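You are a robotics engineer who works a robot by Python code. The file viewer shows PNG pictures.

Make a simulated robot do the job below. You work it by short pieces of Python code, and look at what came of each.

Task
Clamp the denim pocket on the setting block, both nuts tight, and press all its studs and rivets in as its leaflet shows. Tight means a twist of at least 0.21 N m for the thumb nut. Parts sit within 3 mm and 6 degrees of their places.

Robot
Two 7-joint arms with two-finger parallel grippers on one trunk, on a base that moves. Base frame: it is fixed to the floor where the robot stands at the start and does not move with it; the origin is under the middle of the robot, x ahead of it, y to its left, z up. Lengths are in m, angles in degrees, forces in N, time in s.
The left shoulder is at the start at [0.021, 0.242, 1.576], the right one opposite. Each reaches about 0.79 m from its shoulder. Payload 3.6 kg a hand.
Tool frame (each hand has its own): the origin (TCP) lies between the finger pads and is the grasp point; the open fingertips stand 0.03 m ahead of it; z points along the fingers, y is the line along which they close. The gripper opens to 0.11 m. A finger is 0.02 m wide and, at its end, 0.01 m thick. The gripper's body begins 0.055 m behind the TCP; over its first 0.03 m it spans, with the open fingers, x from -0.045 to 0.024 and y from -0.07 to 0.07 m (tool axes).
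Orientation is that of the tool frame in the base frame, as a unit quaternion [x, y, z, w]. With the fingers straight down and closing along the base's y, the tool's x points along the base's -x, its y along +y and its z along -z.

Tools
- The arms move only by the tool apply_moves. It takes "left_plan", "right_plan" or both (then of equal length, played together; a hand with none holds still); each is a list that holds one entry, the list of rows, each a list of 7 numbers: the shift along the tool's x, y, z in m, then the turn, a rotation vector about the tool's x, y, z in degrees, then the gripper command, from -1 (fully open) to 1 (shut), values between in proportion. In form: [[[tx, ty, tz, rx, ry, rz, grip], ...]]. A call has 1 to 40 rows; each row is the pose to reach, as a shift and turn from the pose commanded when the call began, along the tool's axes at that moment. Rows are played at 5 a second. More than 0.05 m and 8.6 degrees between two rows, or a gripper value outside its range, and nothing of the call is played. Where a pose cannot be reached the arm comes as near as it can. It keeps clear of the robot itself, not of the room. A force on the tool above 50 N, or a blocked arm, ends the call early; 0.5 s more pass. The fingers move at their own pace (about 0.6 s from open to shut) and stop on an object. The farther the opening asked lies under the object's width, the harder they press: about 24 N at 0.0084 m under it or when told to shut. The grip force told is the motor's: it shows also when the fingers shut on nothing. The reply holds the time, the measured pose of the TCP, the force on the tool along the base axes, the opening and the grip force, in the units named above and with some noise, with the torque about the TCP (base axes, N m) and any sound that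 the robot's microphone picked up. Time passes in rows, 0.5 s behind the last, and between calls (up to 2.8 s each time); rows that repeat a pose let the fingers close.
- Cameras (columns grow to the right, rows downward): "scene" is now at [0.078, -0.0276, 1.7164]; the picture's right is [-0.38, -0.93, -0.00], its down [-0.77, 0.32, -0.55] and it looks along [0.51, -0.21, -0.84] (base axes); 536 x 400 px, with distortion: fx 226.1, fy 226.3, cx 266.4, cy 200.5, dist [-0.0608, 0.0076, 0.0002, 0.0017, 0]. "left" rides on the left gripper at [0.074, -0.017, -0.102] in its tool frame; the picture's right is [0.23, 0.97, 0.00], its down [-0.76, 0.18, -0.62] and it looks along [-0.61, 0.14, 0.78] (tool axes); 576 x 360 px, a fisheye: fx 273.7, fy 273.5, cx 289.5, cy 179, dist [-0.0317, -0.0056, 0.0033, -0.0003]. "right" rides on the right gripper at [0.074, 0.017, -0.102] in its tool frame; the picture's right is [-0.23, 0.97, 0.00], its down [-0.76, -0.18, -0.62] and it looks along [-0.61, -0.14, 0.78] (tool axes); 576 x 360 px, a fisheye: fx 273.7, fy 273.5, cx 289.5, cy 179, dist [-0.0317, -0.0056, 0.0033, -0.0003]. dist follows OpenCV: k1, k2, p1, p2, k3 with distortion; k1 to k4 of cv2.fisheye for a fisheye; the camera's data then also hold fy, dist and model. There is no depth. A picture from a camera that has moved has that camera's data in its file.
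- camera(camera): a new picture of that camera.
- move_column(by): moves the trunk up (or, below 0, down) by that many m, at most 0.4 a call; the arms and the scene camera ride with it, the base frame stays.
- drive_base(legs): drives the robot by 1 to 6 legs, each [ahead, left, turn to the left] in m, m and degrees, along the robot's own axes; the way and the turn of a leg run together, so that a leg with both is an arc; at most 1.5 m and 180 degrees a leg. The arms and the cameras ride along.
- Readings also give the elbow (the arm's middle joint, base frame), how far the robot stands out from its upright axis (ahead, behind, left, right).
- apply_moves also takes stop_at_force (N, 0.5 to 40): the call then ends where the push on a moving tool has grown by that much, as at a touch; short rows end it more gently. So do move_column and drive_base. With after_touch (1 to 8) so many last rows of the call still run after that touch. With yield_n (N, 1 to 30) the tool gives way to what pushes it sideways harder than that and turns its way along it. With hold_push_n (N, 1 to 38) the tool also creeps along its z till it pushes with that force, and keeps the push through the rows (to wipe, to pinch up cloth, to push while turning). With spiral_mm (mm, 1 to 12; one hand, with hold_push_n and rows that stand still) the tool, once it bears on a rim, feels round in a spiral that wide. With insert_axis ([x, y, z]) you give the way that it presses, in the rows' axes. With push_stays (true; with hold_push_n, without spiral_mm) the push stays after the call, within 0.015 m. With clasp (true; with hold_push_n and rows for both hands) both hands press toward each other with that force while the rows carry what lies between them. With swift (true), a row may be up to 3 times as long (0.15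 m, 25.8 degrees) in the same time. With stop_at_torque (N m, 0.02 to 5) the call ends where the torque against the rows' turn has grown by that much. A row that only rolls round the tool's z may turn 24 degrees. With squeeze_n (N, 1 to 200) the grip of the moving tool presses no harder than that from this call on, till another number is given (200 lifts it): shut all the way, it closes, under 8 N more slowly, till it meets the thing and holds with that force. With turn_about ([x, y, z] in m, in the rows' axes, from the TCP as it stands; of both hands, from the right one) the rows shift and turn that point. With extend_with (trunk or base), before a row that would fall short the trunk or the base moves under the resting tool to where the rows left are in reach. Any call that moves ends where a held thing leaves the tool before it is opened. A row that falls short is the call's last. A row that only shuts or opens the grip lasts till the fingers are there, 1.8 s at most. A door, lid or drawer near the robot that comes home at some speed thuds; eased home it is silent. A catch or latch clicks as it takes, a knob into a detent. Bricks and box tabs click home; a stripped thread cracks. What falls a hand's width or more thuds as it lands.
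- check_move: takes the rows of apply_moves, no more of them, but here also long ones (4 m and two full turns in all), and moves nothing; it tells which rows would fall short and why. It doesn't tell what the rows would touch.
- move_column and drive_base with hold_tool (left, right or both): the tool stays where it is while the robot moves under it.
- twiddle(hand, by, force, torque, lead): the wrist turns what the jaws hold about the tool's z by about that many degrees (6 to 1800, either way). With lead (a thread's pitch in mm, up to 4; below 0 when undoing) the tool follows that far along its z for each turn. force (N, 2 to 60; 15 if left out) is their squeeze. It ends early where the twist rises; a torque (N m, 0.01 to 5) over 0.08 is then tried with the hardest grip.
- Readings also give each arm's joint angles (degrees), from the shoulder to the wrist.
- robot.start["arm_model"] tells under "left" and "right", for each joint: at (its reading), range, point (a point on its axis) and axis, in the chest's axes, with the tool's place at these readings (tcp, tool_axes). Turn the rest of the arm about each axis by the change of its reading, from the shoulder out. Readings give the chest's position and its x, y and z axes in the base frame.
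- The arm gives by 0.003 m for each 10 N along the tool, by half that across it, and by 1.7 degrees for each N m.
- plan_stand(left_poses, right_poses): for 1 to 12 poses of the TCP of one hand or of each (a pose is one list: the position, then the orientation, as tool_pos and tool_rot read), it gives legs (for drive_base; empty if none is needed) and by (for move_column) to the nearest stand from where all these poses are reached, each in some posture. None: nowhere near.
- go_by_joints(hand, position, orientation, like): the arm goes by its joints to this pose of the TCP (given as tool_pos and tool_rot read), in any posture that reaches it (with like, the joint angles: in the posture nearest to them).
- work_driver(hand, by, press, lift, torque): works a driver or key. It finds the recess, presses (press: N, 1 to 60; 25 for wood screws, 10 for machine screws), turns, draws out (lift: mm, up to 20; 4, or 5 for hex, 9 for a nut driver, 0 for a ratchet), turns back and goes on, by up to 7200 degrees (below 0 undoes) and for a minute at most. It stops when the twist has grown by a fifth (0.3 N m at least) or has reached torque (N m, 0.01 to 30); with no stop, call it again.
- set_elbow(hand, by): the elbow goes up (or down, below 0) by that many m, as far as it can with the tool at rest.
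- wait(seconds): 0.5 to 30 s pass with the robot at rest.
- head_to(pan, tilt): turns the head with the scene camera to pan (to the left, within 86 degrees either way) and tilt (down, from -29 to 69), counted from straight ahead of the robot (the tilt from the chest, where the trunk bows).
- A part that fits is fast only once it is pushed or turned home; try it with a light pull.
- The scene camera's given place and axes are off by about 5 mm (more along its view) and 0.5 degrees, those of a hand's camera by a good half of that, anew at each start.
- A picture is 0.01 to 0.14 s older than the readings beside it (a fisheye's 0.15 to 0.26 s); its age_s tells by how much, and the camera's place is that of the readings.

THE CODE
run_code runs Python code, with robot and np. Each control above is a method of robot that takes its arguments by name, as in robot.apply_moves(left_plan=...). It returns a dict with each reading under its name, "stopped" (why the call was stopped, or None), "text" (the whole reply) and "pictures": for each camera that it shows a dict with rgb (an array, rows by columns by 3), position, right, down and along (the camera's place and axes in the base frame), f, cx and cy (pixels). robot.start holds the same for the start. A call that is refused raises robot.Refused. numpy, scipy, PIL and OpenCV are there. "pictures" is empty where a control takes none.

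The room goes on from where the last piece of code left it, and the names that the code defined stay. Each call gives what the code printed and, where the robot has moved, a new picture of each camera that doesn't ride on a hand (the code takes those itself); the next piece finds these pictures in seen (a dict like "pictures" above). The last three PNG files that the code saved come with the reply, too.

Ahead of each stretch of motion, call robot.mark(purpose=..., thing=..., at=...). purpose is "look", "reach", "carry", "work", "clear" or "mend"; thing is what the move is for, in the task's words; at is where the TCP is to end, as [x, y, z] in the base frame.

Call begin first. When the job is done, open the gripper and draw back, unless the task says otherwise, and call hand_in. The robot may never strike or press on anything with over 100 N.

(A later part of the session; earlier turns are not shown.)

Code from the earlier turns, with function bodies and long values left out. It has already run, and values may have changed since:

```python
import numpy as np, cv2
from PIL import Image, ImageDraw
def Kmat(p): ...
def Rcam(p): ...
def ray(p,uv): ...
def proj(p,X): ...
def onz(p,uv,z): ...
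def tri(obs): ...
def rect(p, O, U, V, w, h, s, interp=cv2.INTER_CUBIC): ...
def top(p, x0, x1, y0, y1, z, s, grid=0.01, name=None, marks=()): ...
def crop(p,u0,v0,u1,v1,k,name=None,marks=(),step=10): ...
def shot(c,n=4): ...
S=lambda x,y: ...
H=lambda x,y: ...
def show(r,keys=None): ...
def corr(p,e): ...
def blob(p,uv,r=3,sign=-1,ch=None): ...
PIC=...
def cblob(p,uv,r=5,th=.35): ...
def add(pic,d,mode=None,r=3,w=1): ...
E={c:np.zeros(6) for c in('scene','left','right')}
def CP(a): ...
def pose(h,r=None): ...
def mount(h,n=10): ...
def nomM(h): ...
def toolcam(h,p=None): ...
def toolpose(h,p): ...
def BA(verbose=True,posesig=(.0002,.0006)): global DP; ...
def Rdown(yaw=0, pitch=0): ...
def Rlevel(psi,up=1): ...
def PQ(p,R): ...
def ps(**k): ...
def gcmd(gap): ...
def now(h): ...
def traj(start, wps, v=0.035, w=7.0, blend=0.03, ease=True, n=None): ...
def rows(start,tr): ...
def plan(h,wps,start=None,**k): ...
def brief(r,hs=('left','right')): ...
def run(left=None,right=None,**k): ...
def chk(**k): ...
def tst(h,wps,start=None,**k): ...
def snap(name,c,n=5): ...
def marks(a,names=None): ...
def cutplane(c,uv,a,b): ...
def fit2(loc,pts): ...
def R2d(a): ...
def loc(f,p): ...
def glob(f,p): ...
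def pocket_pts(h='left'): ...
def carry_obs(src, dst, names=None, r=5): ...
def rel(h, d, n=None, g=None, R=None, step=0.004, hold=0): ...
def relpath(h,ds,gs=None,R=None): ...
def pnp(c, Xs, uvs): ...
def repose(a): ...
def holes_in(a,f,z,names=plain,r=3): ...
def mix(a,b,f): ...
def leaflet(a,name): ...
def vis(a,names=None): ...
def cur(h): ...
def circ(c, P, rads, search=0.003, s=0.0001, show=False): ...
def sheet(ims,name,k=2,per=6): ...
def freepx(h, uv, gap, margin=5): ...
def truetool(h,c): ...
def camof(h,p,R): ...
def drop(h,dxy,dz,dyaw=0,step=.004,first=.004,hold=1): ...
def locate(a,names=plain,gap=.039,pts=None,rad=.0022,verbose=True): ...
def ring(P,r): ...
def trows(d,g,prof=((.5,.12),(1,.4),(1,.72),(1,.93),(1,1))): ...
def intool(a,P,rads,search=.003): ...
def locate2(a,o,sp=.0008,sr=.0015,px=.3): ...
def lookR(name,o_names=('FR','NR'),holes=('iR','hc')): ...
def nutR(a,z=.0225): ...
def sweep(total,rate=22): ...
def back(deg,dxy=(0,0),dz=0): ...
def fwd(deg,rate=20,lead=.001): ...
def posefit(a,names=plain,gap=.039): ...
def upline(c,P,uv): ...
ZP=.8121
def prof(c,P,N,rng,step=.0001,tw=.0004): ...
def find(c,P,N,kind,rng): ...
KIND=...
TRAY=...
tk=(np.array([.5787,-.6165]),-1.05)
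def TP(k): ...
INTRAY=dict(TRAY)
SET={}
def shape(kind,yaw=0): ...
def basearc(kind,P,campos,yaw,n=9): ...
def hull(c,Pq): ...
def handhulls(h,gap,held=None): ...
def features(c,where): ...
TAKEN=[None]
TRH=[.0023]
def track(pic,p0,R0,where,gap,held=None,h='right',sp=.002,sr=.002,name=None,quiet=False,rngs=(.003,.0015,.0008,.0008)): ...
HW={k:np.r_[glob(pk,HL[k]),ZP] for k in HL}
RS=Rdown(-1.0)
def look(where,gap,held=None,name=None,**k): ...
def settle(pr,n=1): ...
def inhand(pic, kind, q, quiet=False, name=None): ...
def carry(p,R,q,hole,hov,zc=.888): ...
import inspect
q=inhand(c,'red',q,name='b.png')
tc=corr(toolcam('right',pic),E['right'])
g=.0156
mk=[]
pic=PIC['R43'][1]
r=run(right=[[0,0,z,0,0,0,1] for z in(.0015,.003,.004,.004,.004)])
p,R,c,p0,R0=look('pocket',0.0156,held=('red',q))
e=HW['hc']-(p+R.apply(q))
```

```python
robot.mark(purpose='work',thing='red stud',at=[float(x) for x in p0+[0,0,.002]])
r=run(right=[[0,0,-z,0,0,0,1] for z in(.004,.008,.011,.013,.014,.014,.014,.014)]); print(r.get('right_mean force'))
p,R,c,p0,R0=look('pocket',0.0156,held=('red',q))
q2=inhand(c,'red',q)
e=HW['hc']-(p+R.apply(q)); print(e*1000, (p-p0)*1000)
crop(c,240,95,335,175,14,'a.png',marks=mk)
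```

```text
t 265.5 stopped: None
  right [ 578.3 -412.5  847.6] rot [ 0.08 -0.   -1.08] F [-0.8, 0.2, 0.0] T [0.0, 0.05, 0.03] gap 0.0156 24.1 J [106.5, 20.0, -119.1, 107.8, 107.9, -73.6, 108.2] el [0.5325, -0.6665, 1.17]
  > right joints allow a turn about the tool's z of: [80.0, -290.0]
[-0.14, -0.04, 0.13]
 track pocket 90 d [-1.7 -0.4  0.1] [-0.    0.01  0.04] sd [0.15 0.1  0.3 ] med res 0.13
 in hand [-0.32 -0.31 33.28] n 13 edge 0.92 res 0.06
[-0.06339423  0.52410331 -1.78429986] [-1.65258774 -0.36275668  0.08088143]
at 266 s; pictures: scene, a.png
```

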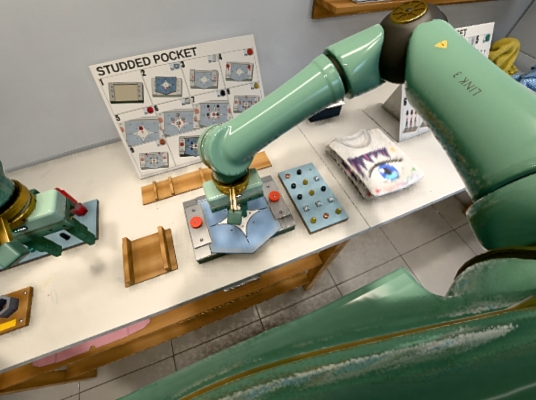

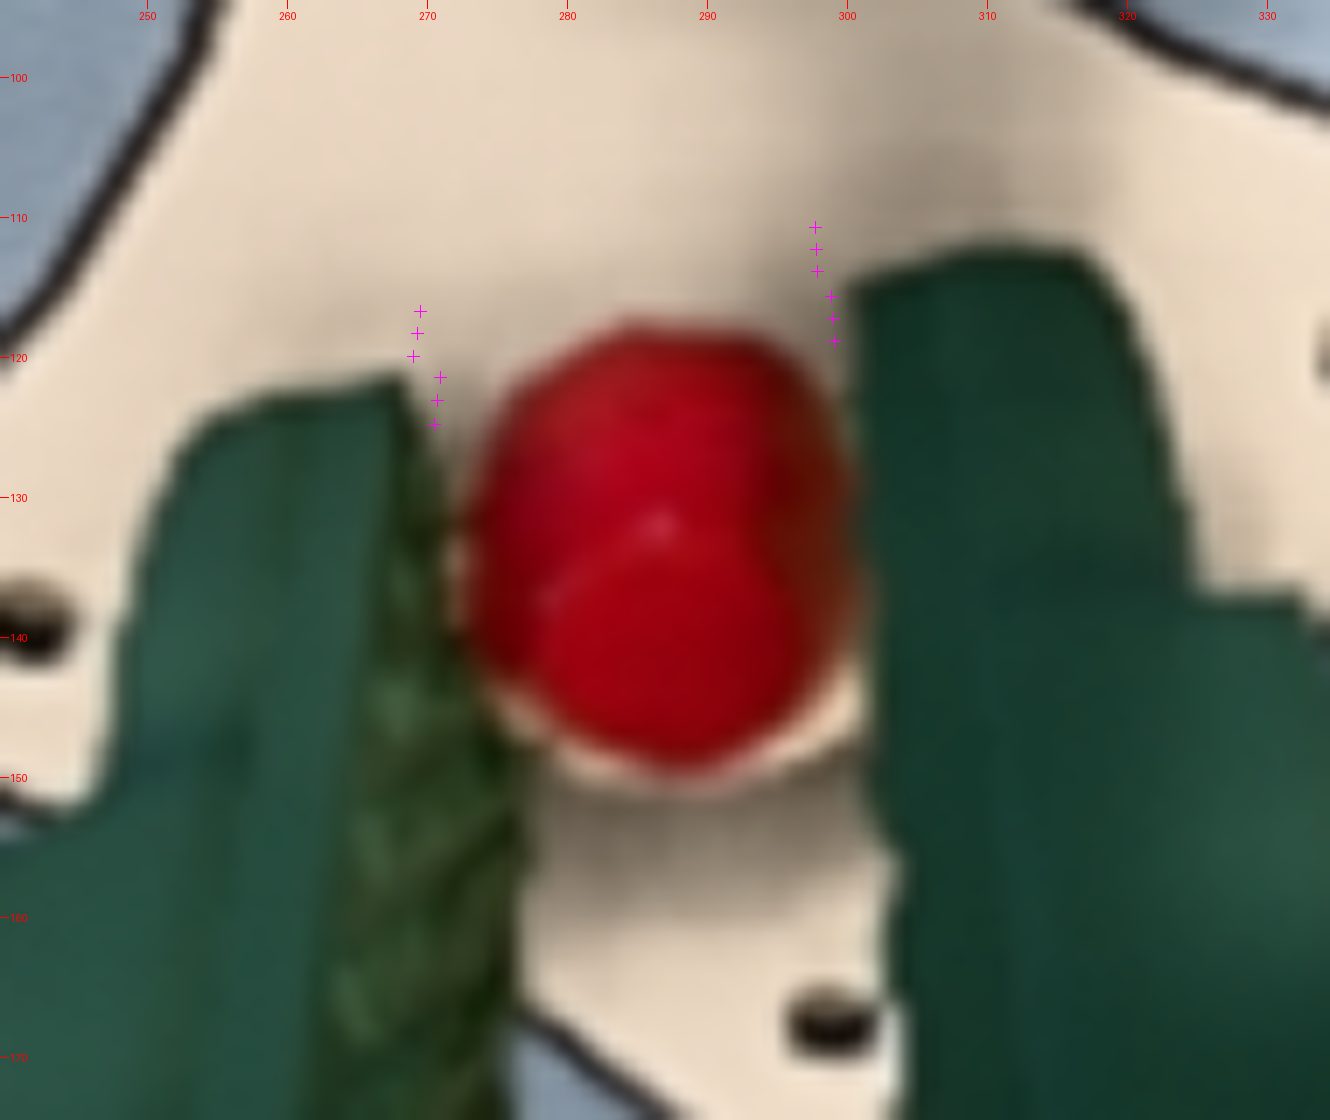

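```python
for nme in PIC:
    cn,pic=PIC[nme]
    if cn=='scene': continue
    pp,RR=toolpose(cn,pic); print(nme,(pp*1e3).round(0),(RR*Rdown().inv()).as_euler('xyz',degrees=True).round(0),end=' | ')
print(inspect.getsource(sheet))
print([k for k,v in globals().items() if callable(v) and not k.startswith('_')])
```

```text
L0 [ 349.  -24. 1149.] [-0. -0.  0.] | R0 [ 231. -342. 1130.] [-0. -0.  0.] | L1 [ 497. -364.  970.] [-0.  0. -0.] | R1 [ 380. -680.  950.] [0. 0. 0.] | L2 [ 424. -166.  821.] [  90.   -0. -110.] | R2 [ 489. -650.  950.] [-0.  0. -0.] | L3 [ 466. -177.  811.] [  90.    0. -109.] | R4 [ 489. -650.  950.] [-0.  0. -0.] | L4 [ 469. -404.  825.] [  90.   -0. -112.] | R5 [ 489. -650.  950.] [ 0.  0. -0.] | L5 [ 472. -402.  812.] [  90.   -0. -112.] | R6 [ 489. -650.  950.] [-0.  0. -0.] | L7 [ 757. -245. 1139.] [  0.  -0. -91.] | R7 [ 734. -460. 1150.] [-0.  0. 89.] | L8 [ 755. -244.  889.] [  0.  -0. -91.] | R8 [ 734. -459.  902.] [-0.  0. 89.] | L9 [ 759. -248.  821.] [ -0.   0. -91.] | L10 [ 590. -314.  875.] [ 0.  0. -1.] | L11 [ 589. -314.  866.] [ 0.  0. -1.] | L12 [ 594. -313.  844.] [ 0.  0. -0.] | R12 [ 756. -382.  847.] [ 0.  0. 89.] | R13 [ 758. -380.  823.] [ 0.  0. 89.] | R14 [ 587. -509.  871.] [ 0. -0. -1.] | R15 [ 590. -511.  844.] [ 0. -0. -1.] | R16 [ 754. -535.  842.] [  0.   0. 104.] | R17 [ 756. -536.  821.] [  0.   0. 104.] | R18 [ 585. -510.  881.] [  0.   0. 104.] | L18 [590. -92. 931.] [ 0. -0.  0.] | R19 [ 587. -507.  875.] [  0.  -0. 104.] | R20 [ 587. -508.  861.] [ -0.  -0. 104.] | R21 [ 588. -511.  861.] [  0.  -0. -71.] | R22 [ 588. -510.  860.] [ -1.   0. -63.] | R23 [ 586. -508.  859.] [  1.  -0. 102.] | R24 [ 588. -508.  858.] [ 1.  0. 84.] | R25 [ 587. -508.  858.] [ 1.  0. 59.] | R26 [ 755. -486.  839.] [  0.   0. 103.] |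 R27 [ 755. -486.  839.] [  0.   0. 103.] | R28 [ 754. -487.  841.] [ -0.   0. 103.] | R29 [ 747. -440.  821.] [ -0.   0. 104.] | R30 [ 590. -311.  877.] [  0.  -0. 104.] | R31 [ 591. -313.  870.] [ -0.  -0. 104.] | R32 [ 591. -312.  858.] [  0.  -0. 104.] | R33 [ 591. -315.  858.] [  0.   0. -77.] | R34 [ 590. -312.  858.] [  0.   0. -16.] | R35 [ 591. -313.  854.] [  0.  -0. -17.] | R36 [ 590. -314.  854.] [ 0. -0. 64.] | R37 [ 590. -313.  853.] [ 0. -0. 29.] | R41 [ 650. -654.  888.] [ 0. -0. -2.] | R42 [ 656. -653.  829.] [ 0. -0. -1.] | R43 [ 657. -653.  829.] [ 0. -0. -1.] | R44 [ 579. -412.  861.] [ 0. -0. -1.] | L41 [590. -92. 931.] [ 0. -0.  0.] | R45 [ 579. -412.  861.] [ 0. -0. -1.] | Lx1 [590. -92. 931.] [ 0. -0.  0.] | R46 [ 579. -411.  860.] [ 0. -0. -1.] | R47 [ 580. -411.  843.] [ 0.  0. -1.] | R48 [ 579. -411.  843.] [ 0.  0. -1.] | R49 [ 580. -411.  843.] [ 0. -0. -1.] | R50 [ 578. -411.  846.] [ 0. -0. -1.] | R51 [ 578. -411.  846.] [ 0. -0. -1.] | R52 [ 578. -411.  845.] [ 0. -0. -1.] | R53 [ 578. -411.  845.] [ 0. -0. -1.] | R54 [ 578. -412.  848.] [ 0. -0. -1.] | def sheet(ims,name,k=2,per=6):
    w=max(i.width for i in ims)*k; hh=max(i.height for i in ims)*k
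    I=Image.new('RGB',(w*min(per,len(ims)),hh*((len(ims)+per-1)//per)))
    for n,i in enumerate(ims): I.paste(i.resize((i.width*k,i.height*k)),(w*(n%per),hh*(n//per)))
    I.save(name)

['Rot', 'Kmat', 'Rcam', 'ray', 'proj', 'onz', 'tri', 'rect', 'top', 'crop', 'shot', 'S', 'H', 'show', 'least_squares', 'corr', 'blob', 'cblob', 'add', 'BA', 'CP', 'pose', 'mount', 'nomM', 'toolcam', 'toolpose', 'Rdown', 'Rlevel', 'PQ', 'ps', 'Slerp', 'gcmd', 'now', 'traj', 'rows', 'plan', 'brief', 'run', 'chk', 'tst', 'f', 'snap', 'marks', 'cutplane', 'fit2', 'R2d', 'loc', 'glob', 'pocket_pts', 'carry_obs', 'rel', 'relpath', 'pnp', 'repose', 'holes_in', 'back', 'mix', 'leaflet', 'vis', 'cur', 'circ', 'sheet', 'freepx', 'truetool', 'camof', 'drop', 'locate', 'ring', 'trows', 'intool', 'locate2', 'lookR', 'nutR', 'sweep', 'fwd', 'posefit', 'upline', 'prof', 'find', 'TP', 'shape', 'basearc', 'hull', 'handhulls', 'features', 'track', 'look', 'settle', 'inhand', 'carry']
at 266 s; pictures: none, as the robot has not moved
```

```python
for nme,out in (('L7','a.png'),('R7','b.png')):
    Image.fromarray(PIC[nme][1]['rgb'].astype(np.uint8)).resize((1728,1080),Image.LANCZOS).save(out)
Image.fromarray(PIC['L10'][1]['rgb'].astype(np.uint8)).resize((1728,1080),Image.LANCZOS).save('c.png')
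```

```text
at 266 s; pictures: a.png, b.png, c.png
```

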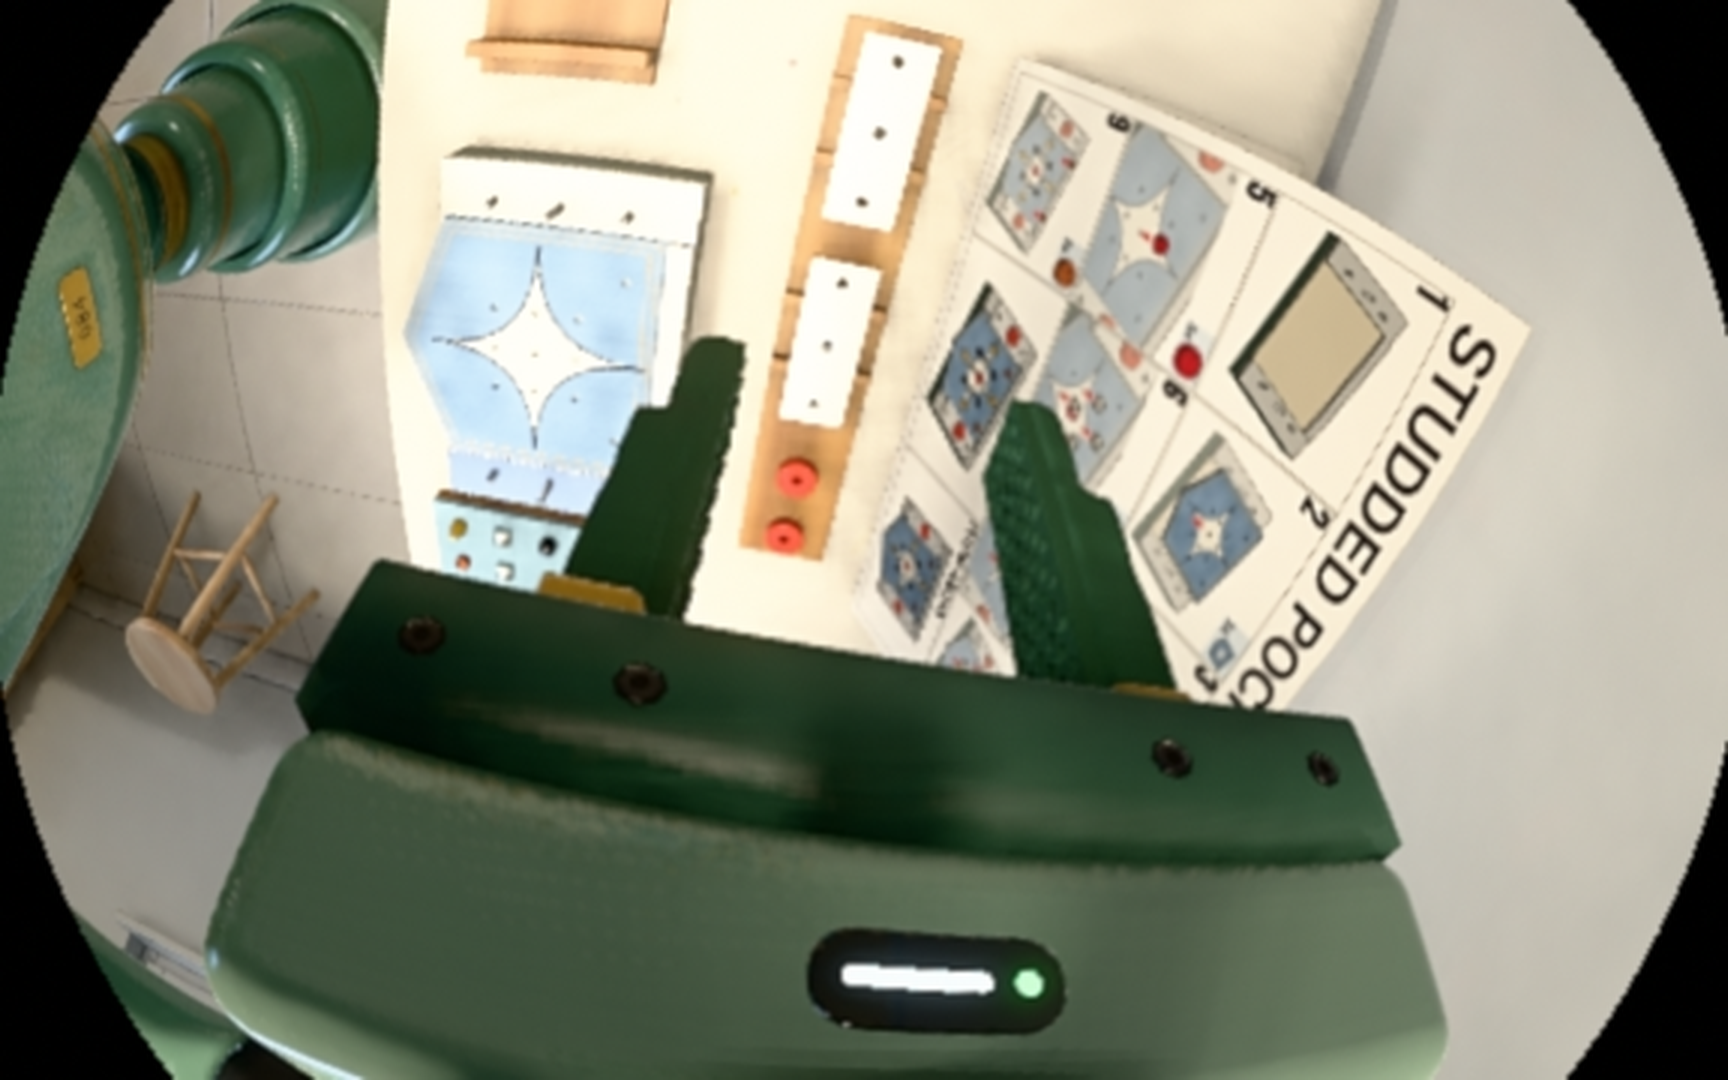

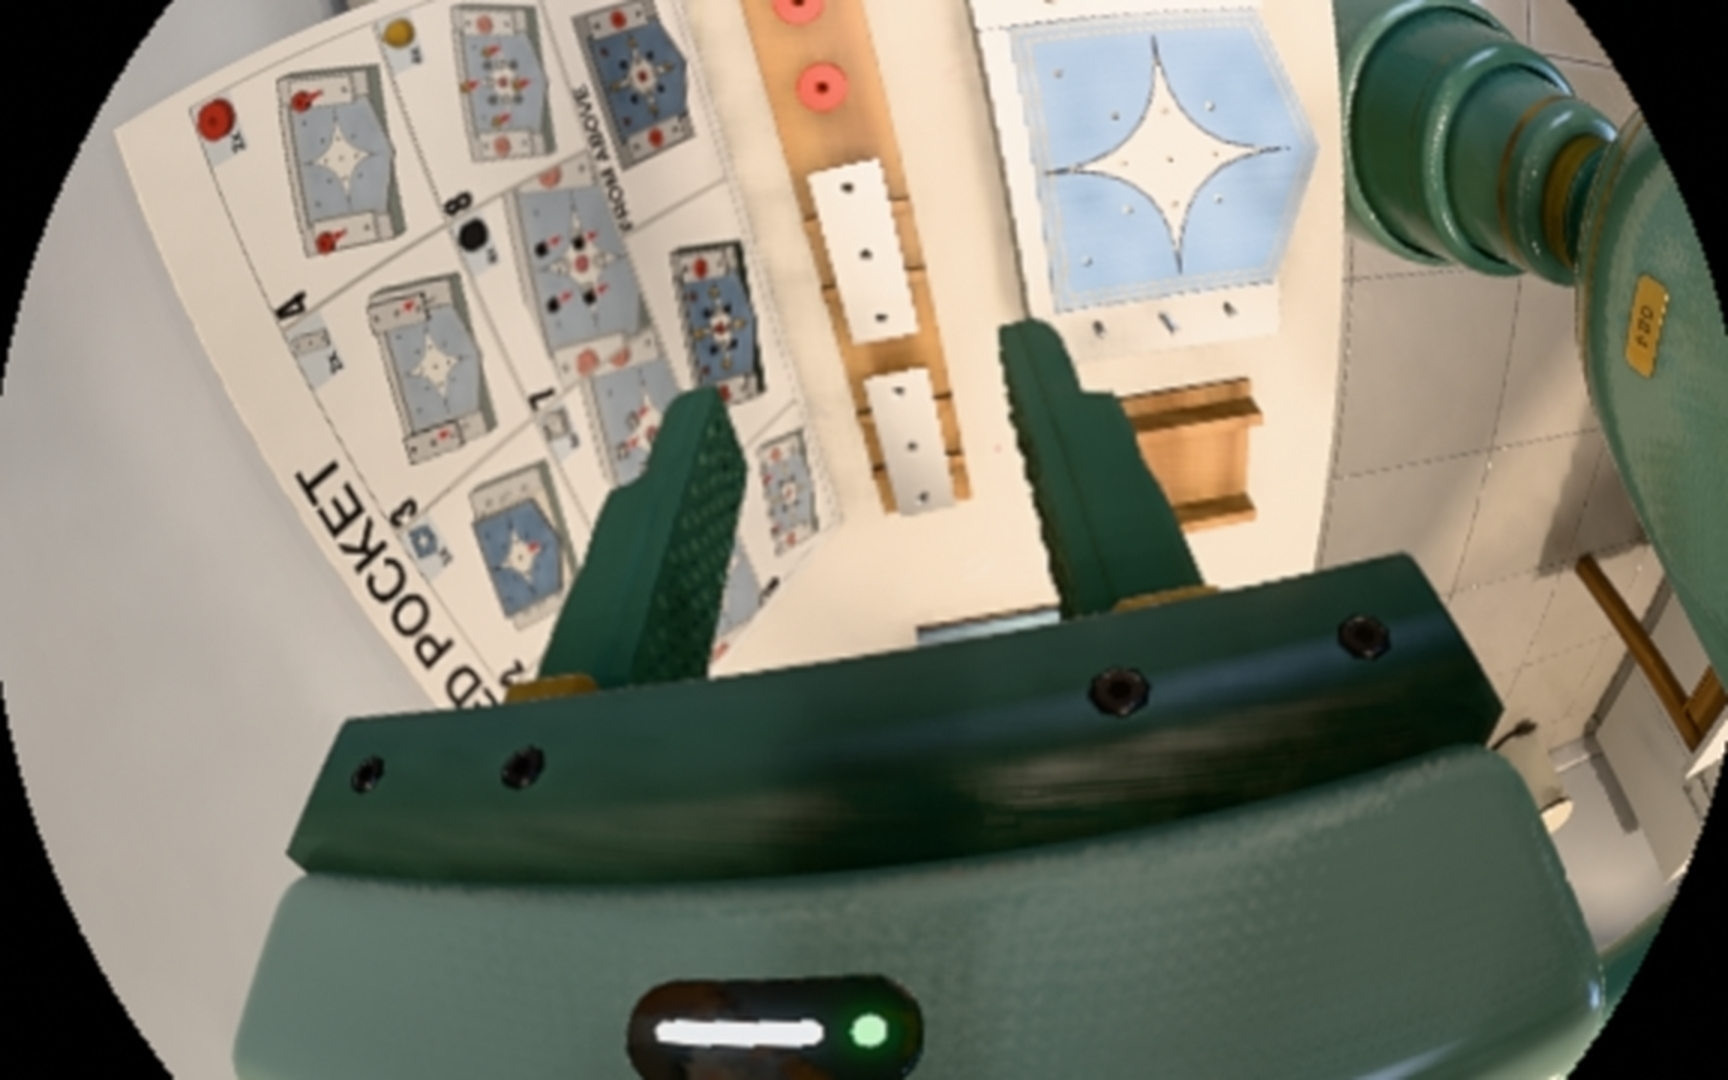

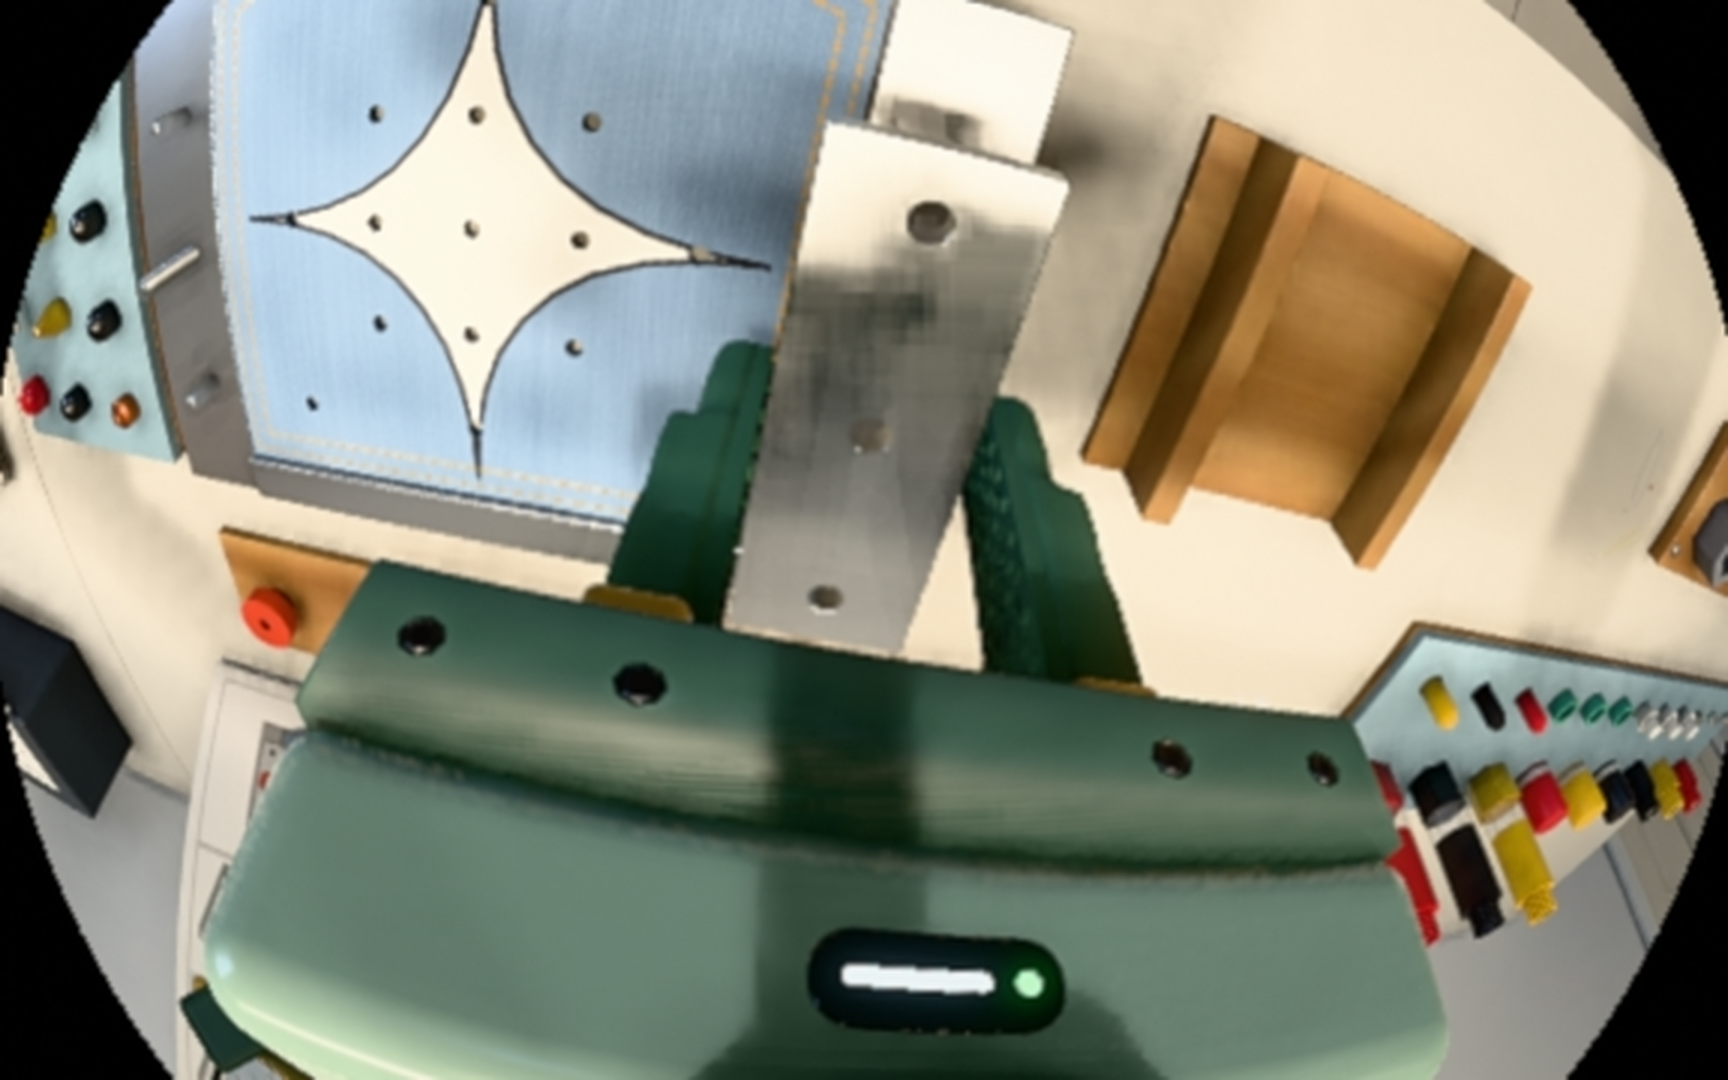

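```python
robot.mark(purpose='mend',thing='red stud',at=[float(x) for x in p0])
g=gcmd(.0195)
r=run(right=[[0,0,0,0,0,0,g]]*3)
p,R,c,p0,R0=look('pocket',0.02,held=('red',q+[0,0,.003]))
for dz in(.002,.003,.004,.005): q2=inhand(c,'red',q+[0,0,dz])
print((p*1e3).round(2))
crop(c,240,95,335,175,14,'a.png',marks=mk)
```

```text
t 266.5 stopped: None
  right [ 577.9 -412.   847.2] rot [ 0.08  0.02 -1.08] F [0.3, 0.1, -0.6] T [-0.01, -0.01, 0.01] gap 0.0197 0.0 J [106.4, 19.9, -119.1, 107.8, 107.9, -73.6, 108.3] el [0.5334, -0.6637, 1.1715]
  > right joints allow a turn about the tool's z of: [80.0, -290.0]
 track pocket 91 d [-1.2 -0.3  0.1] [0.01 0.   0.04] sd [0.15 0.1  0.31] med res 0.09
 in hand [-0.84 -0.32 35.28] n 13 edge 1.08 res 0.05
 in hand [-1.33 -0.39 36.28] n 13 edge 1.08 res 0.05
 in hand [-1.78 -0.51 37.28] n 13 edge 1.07 res 0.04
 in hand [-2.23 -0.62 38.28] n 13 edge 1.07 res 0.06
[ 577.13 -411.41  846.84]
at 267 s; pictures: scene, a.png
```

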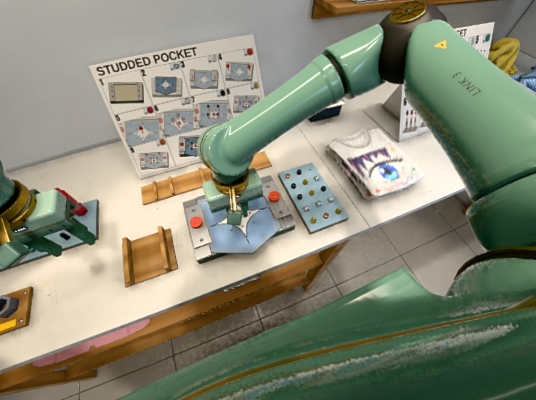

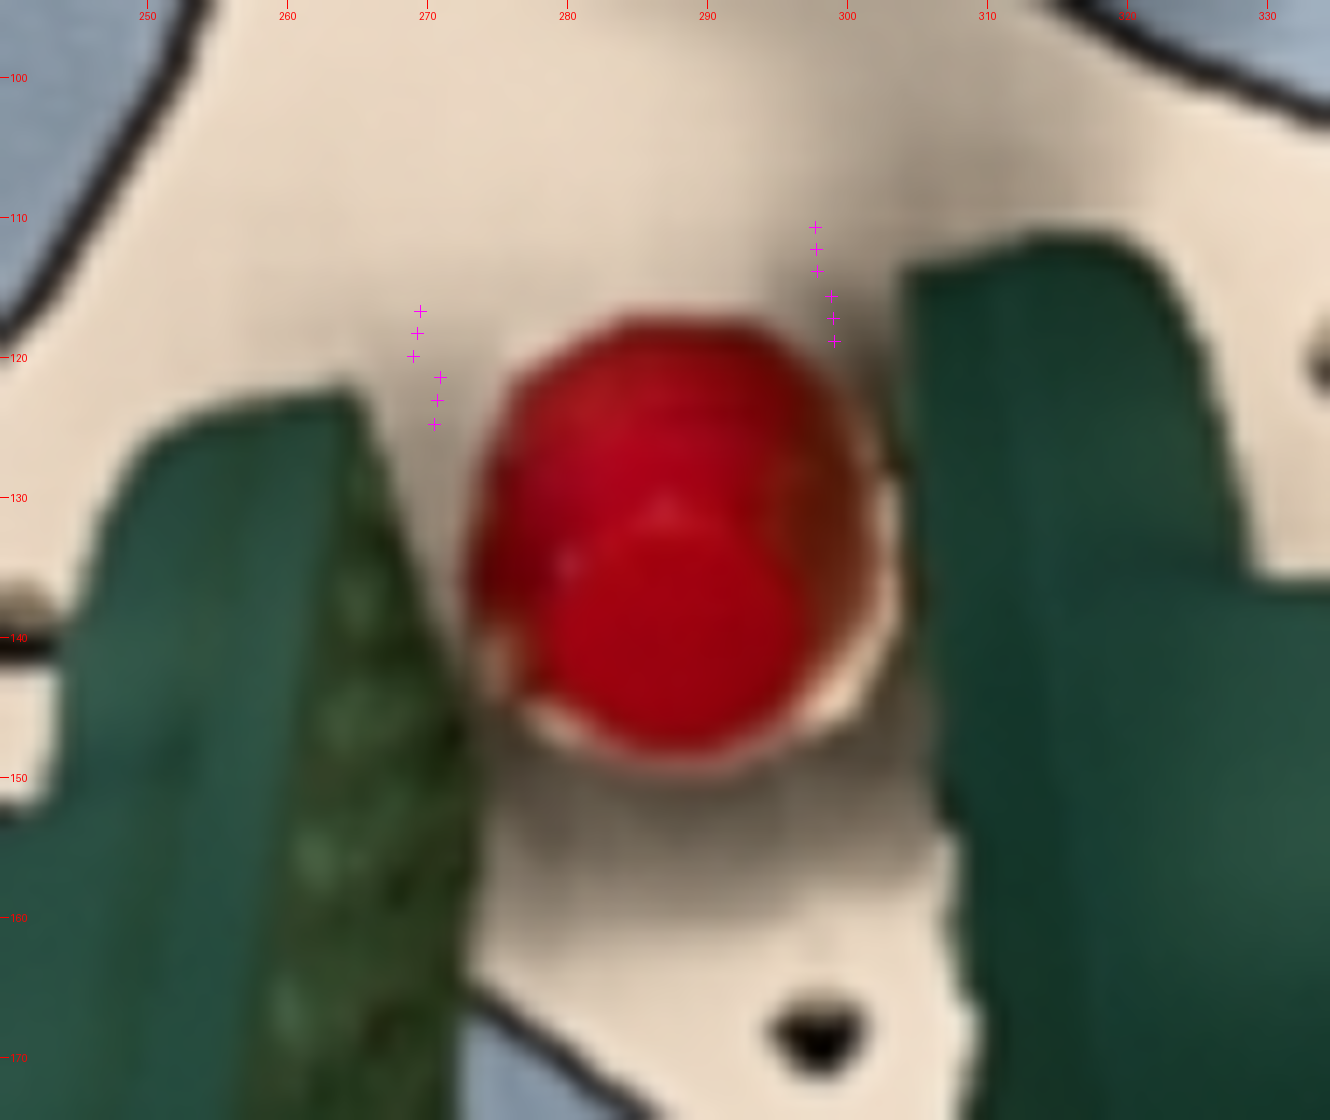

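```python
robot.mark(purpose='work',thing='red stud',at=[float(x) for x in p0-[0,0,.002]])
r=run(right=[[0,0,0,0,0,0,1]]*2)
p,R,c,p0,R0=look('pocket',0.0156,held=('red',q+[0,0,.002])); print((p*1e3).round(2)); qa=inhand(c,'red',[0,-.0003,.0347])
im1=crop(c,255,100,320,165,12,marks=mk)
r=run(right=[[0,0,z,0,0,0,1] for z in(.002,.004,.006,.008,.010,.011,.011,.011)]); print(r.get('right_mean force'))
p,R,c,p0,R0=look('pocket',0.0156,held=('red',q+[0,0,.002])); print((p*1e3).round(2)); qb=inhand(c,'red',[0,-.0003,.0347])
sheet([im1,crop(c,255,100,320,165,12,marks=mk)],'a.png',k=1)
```

```text
t 267.3 stopped: None
  right [ 578.1 -412.   847.9] rot [ 0.08  0.09 -1.08] F [-1.4, 0.3, 0.6] T [-0.04, 0.02, -0.01] gap 0.0156 24.3 J [106.5, 19.9, -119.1, 107.7, 108.1, -73.6, 108.2] el [0.5334, -0.6637, 1.1715]
  > right joints allow a turn about the tool's z of: [80.0, -290.0]
 track pocket 90 d [-1.1 -0.2  0.1] [-0.02  0.    0.04] sd [0.15 0.1  0.31] med res 0.09
[ 577.43 -411.32  847.43]
 in hand [-0.54 -0.13 34.7 ] n 13 edge 1.05 res 0.06
t 269.0 stopped: None
  right [ 578.3 -410.9  845. ] rot [ 0.08 -0.11 -1.03] F [-1.9, -2.7, 21.8] T [-0.11, 0.06, -0.01] gap 0.0159 24.6 J [105.9, 19.7, -119.2, 107.2, 107.6, -73.5, 108.1] el [0.5346, -0.6625, 1.171]
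  > right joints allow a turn about the tool's z of: [80.0, -290.0]
  > heard: snap
[-2.21, -4.01, 21.72]
 track pocket 89 d [-1.1 -0.2 -0.2] [0.01 0.   0.  ] sd [0.15 0.09 0.3 ] med res 0.09
[ 577.16 -411.63  844.11]
 in hand [-1.45 -0.48 34.7 ] n 13 edge 1.09 res 0.04
at 269 s; pictures: scene, a.png
```

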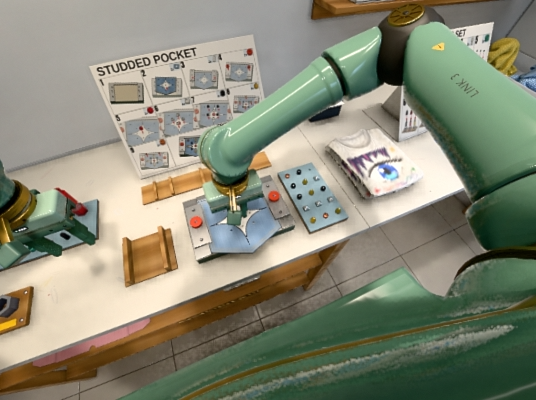

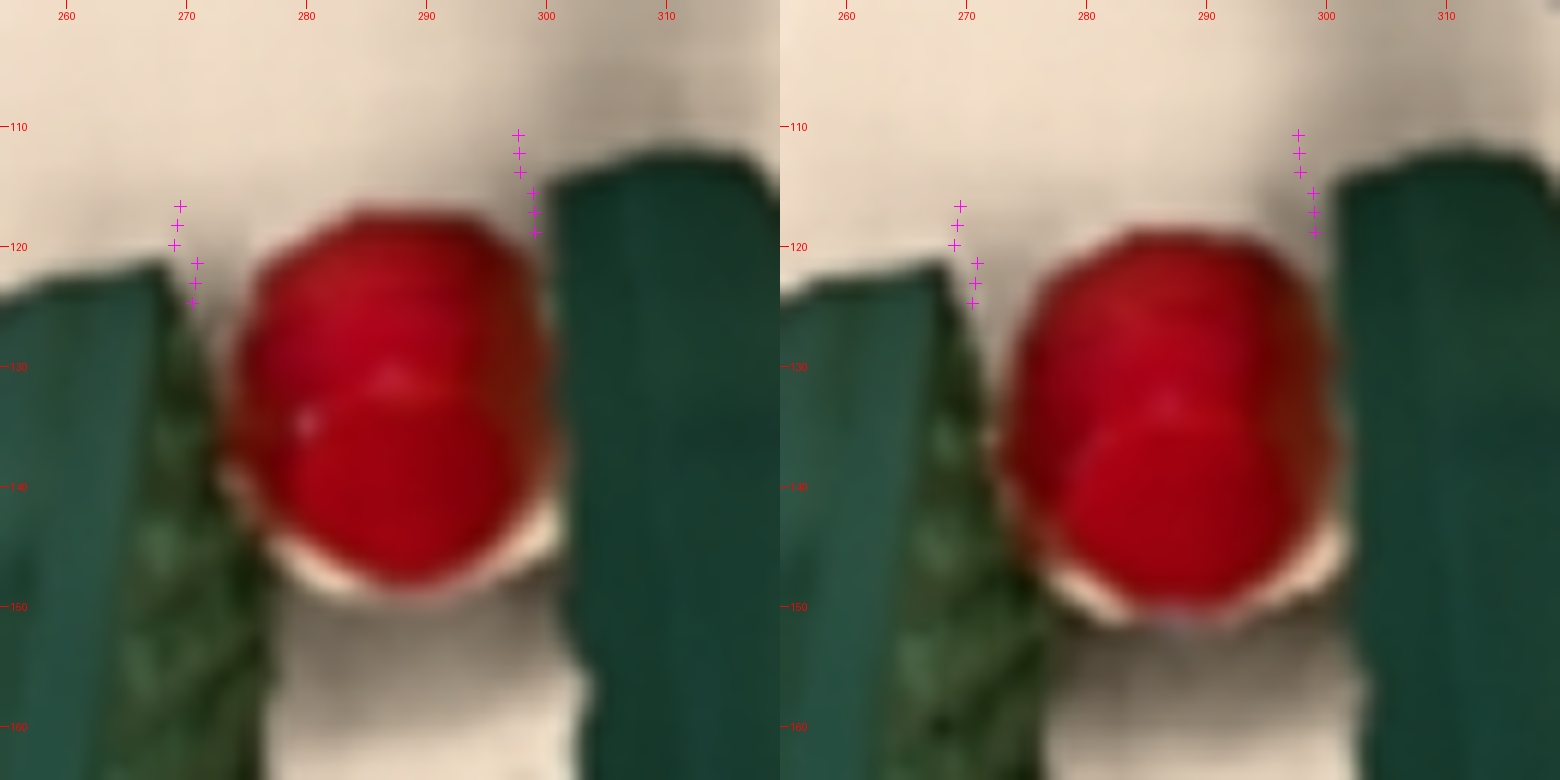

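```python
r=run(right=[[0,0,-z,0,0,0,1] for z in(.003,.006,.008,.0085,.0085,.0085)]); print(r.get('right_mean force'))
p,R,c,p0,R0=look('pocket',0.0156,held=('red',q+[0,0,.0])); print((p*1e3).round(2)); qb=inhand(c,'red',[0,-.0003,.032])
crop(c,255,100,320,165,12,'a.png',marks=mk)
```

```text
t 270.7 stopped: None
  right [ 578.7 -411.9  843.8] rot [-0.04 -0.01 -1.13] F [-1.0, 0.3, 0.8] T [0.01, -0.03, -0.04] gap 0.0157 23.3 J [106.1, 19.8, -119.2, 107.5, 107.5, -73.4, 108.3] el [0.535, -0.6629, 1.1692]
  > right joints allow a turn about the tool's z of: [80.0, -290.0]
[-0.3, 0.07, 1.13]
 track pocket 89 d [-1.5  0.2  0.4] [0.01 0.01 0.03] sd [0.15 0.09 0.3 ] med res 0.09
[ 577.19 -411.63  844.07]
 in hand [-0.21 -0.16 32.  ] n 13 edge 1.09 res 0.06
at 271 s; pictures: scene, a.png
```

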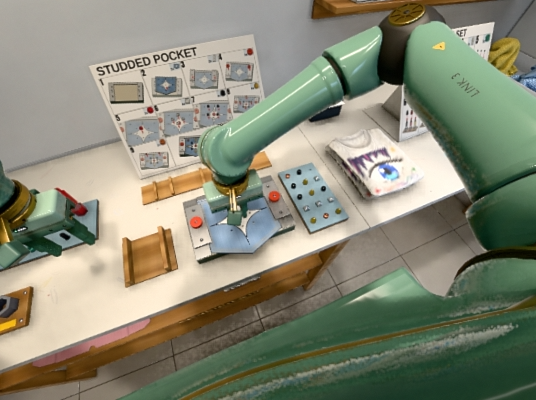

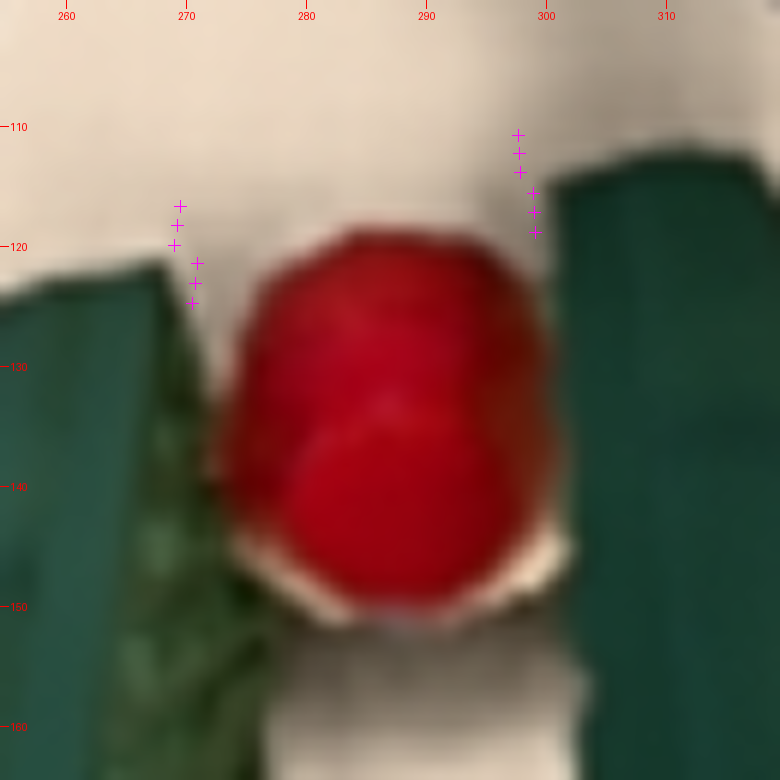

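```python
r=run(right=[[0,0,-z,0,0,0,1] for z in(.001,.002,.002,.002)]); print(r.get('right_mean force'))
p,R,c,p0,R0=look('pocket',0.0156,held=('red',q+[0,0,.0])); print((p*1e3).round(2)); qb=inhand(c,'red',[0,-.0003,.032])
```

```text
t 271.6 stopped: None
  right [ 578.6 -412.3  843.9] rot [-0.01  0.02 -1.08] F [-0.9, 0.9, 0.2] T [0.02, -0.02, 0.01] gap 0.0157 23.9 J [106.1, 20.0, -119.2, 107.6, 107.5, -73.4, 108.2] el [0.535, -0.6629, 1.1692]
  > right joints allow a turn about the tool's z of: [80.0, -290.0]
[-0.35, 1.52, 0.26]
 track pocket 89 d [-1.4  0.6  0.3] [0.   0.   0.03] sd [0.15 0.09 0.3 ] med res 0.09
[ 577.18 -411.67  844.1 ]
 in hand [-0.17 -0.17 32.  ] n 13 edge 1.08 res 0.05
at 272 s; pictures: scene
```

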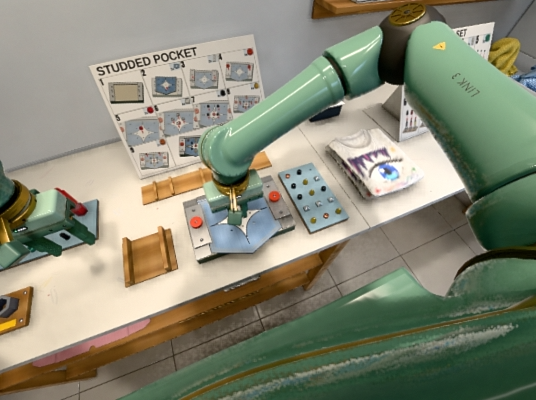

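```python
r=run(right=[[0,0,-z,0,0,0,1] for z in(.001,.002,.002,.002)]); print(r.get('right_mean force'))
p,R,c,p0,R0=look('pocket',0.0156,held=('red',q+[0,0,.0])); print((p*1e3).round(2)); qb=inhand(c,'red',[0,-.0003,.032])
```

```text
t 272.5 stopped: None
  right [ 578.6 -412.3  843.9] rot [-0.04 -0.   -1.1 ] F [0.8, -1.4, -2.3] T [-0.01, -0.03, 0.01] gap 0.0157 23.9 J [106.2, 19.9, -119.2, 107.6, 107.5, -73.4, 108.4] el [0.535, -0.6629, 1.1692]
  > right joints allow a turn about the tool's z of: [80.0, -290.0]
[0.71, 0.07, -1.7]
 track pocket 89 d [-1.4  0.7  0.3] [0.02 0.01 0.01] sd [0.15 0.09 0.3 ] med res 0.09
[ 577.2  -411.62  844.1 ]
 in hand [-0.17 -0.14 32.  ] n 13 edge 1.09 res 0.06
at 273 s; pictures: scene
```

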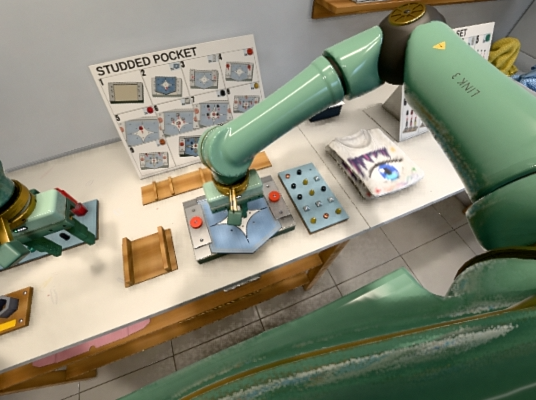

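```python
SET['hc']='red'; print(TAKEN,TRH,INTRAY.keys(),tk)
ZB=.0363; DZQ=.0018   # grasp 3 mm higher; the head's foot lies about 1.8 mm less deep in the hand than the tray model says
def tail(pr_tr,end,R,g):   # slow last rows so that the picture shows the hand at rest
    return pr_tr+[(end+[0,0,.0012],R,g),(end,R,g),(end,R,g)]
def to_tray(p,R,held,key,hov=.012,zc=.880,d0=None):
    kind=TRAY[key]; g0=gcmd(2*KIND[held]['R']+.0036) if d0 is None else gcmd(d0); g1=gcmd(2*KIND[kind]['R']+.008)
    tgt=TP(key)+[0,0,ZB+hov]-RS.apply([-.0003,-.0003,0]); d=(tgt-p)[:2]; u=d/np.linalg.norm(d)
    st=(p,R,g0); tr=[st]
    up=(np.r_[p[:2],ZP+.0319+.014],R,g0)
    tr+=traj(st,[up],n=2,ease=False)
    tr+=traj(up,[(np.r_[p[:2]+u*.008,zc-.008],RS,g0),(np.r_[p[:2]+u*.035,zc],RS,g1),(np.r_[tgt[:2]-u*.025,zc-.004],RS,g1),(tgt+[0,0,.018],RS,g1),(tgt+[0,0,.004],RS,g1)],v=.036,blend=.016)
    return rows(st,tail(tr,tgt,RS,g1)),tgt
def show(pr,p,R): print(np.array([np.r_[(p+R.apply(x[:3]))*1e3,x[6]] for x in pr]).round(1))
key=(1,0)
pr,tgt=to_tray(p+[0,0,.0042],R,'red',key); show(pr,p+[0,0,.0042],R); chk(right=pr)
```

```text
[None] [0.0023] dict_keys([(0, 0), (0, 1), (0, 2), (1, 0), (1, 1), (1, 2), (2, 0), (2, 1), (2, 2), (3, 0), (3, 1), (3, 2), (4, 0), (4, 1)]) (array([ 0.5787, -0.6165]), -1.05)
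[[ 5.772e+02 -4.116e+02  8.483e+02  6.000e-01]
 [ 5.772e+02 -4.116e+02  8.531e+02  6.000e-01]
 [ 5.772e+02 -4.116e+02  8.580e+02  6.000e-01]
 [ 5.761e+02 -4.166e+02  8.668e+02  6.000e-01]
 [ 5.710e+02 -4.402e+02  8.783e+02  6.000e-01]
 [ 5.647e+02 -4.699e+02  8.791e+02  6.000e-01]
 [ 5.582e+02 -4.998e+02  8.780e+02  6.000e-01]
 [ 5.518e+02 -5.297e+02  8.769e+02  6.000e-01]
 [ 5.455e+02 -5.590e+02  8.734e+02  6.000e-01]
 [ 5.412e+02 -5.790e+02  8.572e+02  6.000e-01]
 [ 5.411e+02 -5.795e+02  8.473e+02  6.000e-01]
 [ 5.411e+02 -5.795e+02  8.445e+02  6.000e-01]
 [ 5.411e+02 -5.795e+02  8.433e+02  6.000e-01]
 [ 5.411e+02 -5.795e+02  8.433e+02  6.000e-01]]
every row is in reach
at 273 s; pictures: scene
```

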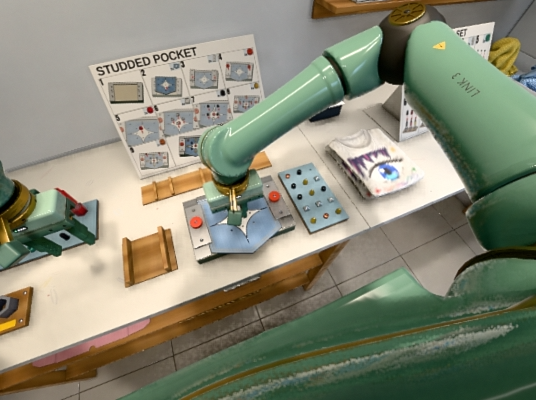

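```python
robot.mark(purpose='reach',thing='silver pyramid stud',at=[float(x) for x in TP(key)+[0,0,ZB]])
r=run(right=pr)
p,R,c,p0,R0=look('tray',.021,name='a.png')
print((tgt-p)*1e3)
```

```text
t 275.6 stopped: None
  right [ 544.4 -578.6  843.2] rot [-0.1   0.03 -0.78] F [0.2, 0.2, -0.9] T [0.0, -0.04, -0.01] gap 0.0205 0.2 J [109.4, 52.2, -126.3, 124.5, 98.3, -74.5, 94.9] el [0.4427, -0.8154, 1.1703]
  > right joints allow a turn about the tool's z of: [80.0, -270.0]
 track tray 88 d [-2.2 -1.6 -0.5] [-0.03  0.03 -0.05] sd [0.14 0.16 0.26] med res 0.1
[-1.11349486  0.6892264   0.56333713]
at 276 s; pictures: scene, a.png
```

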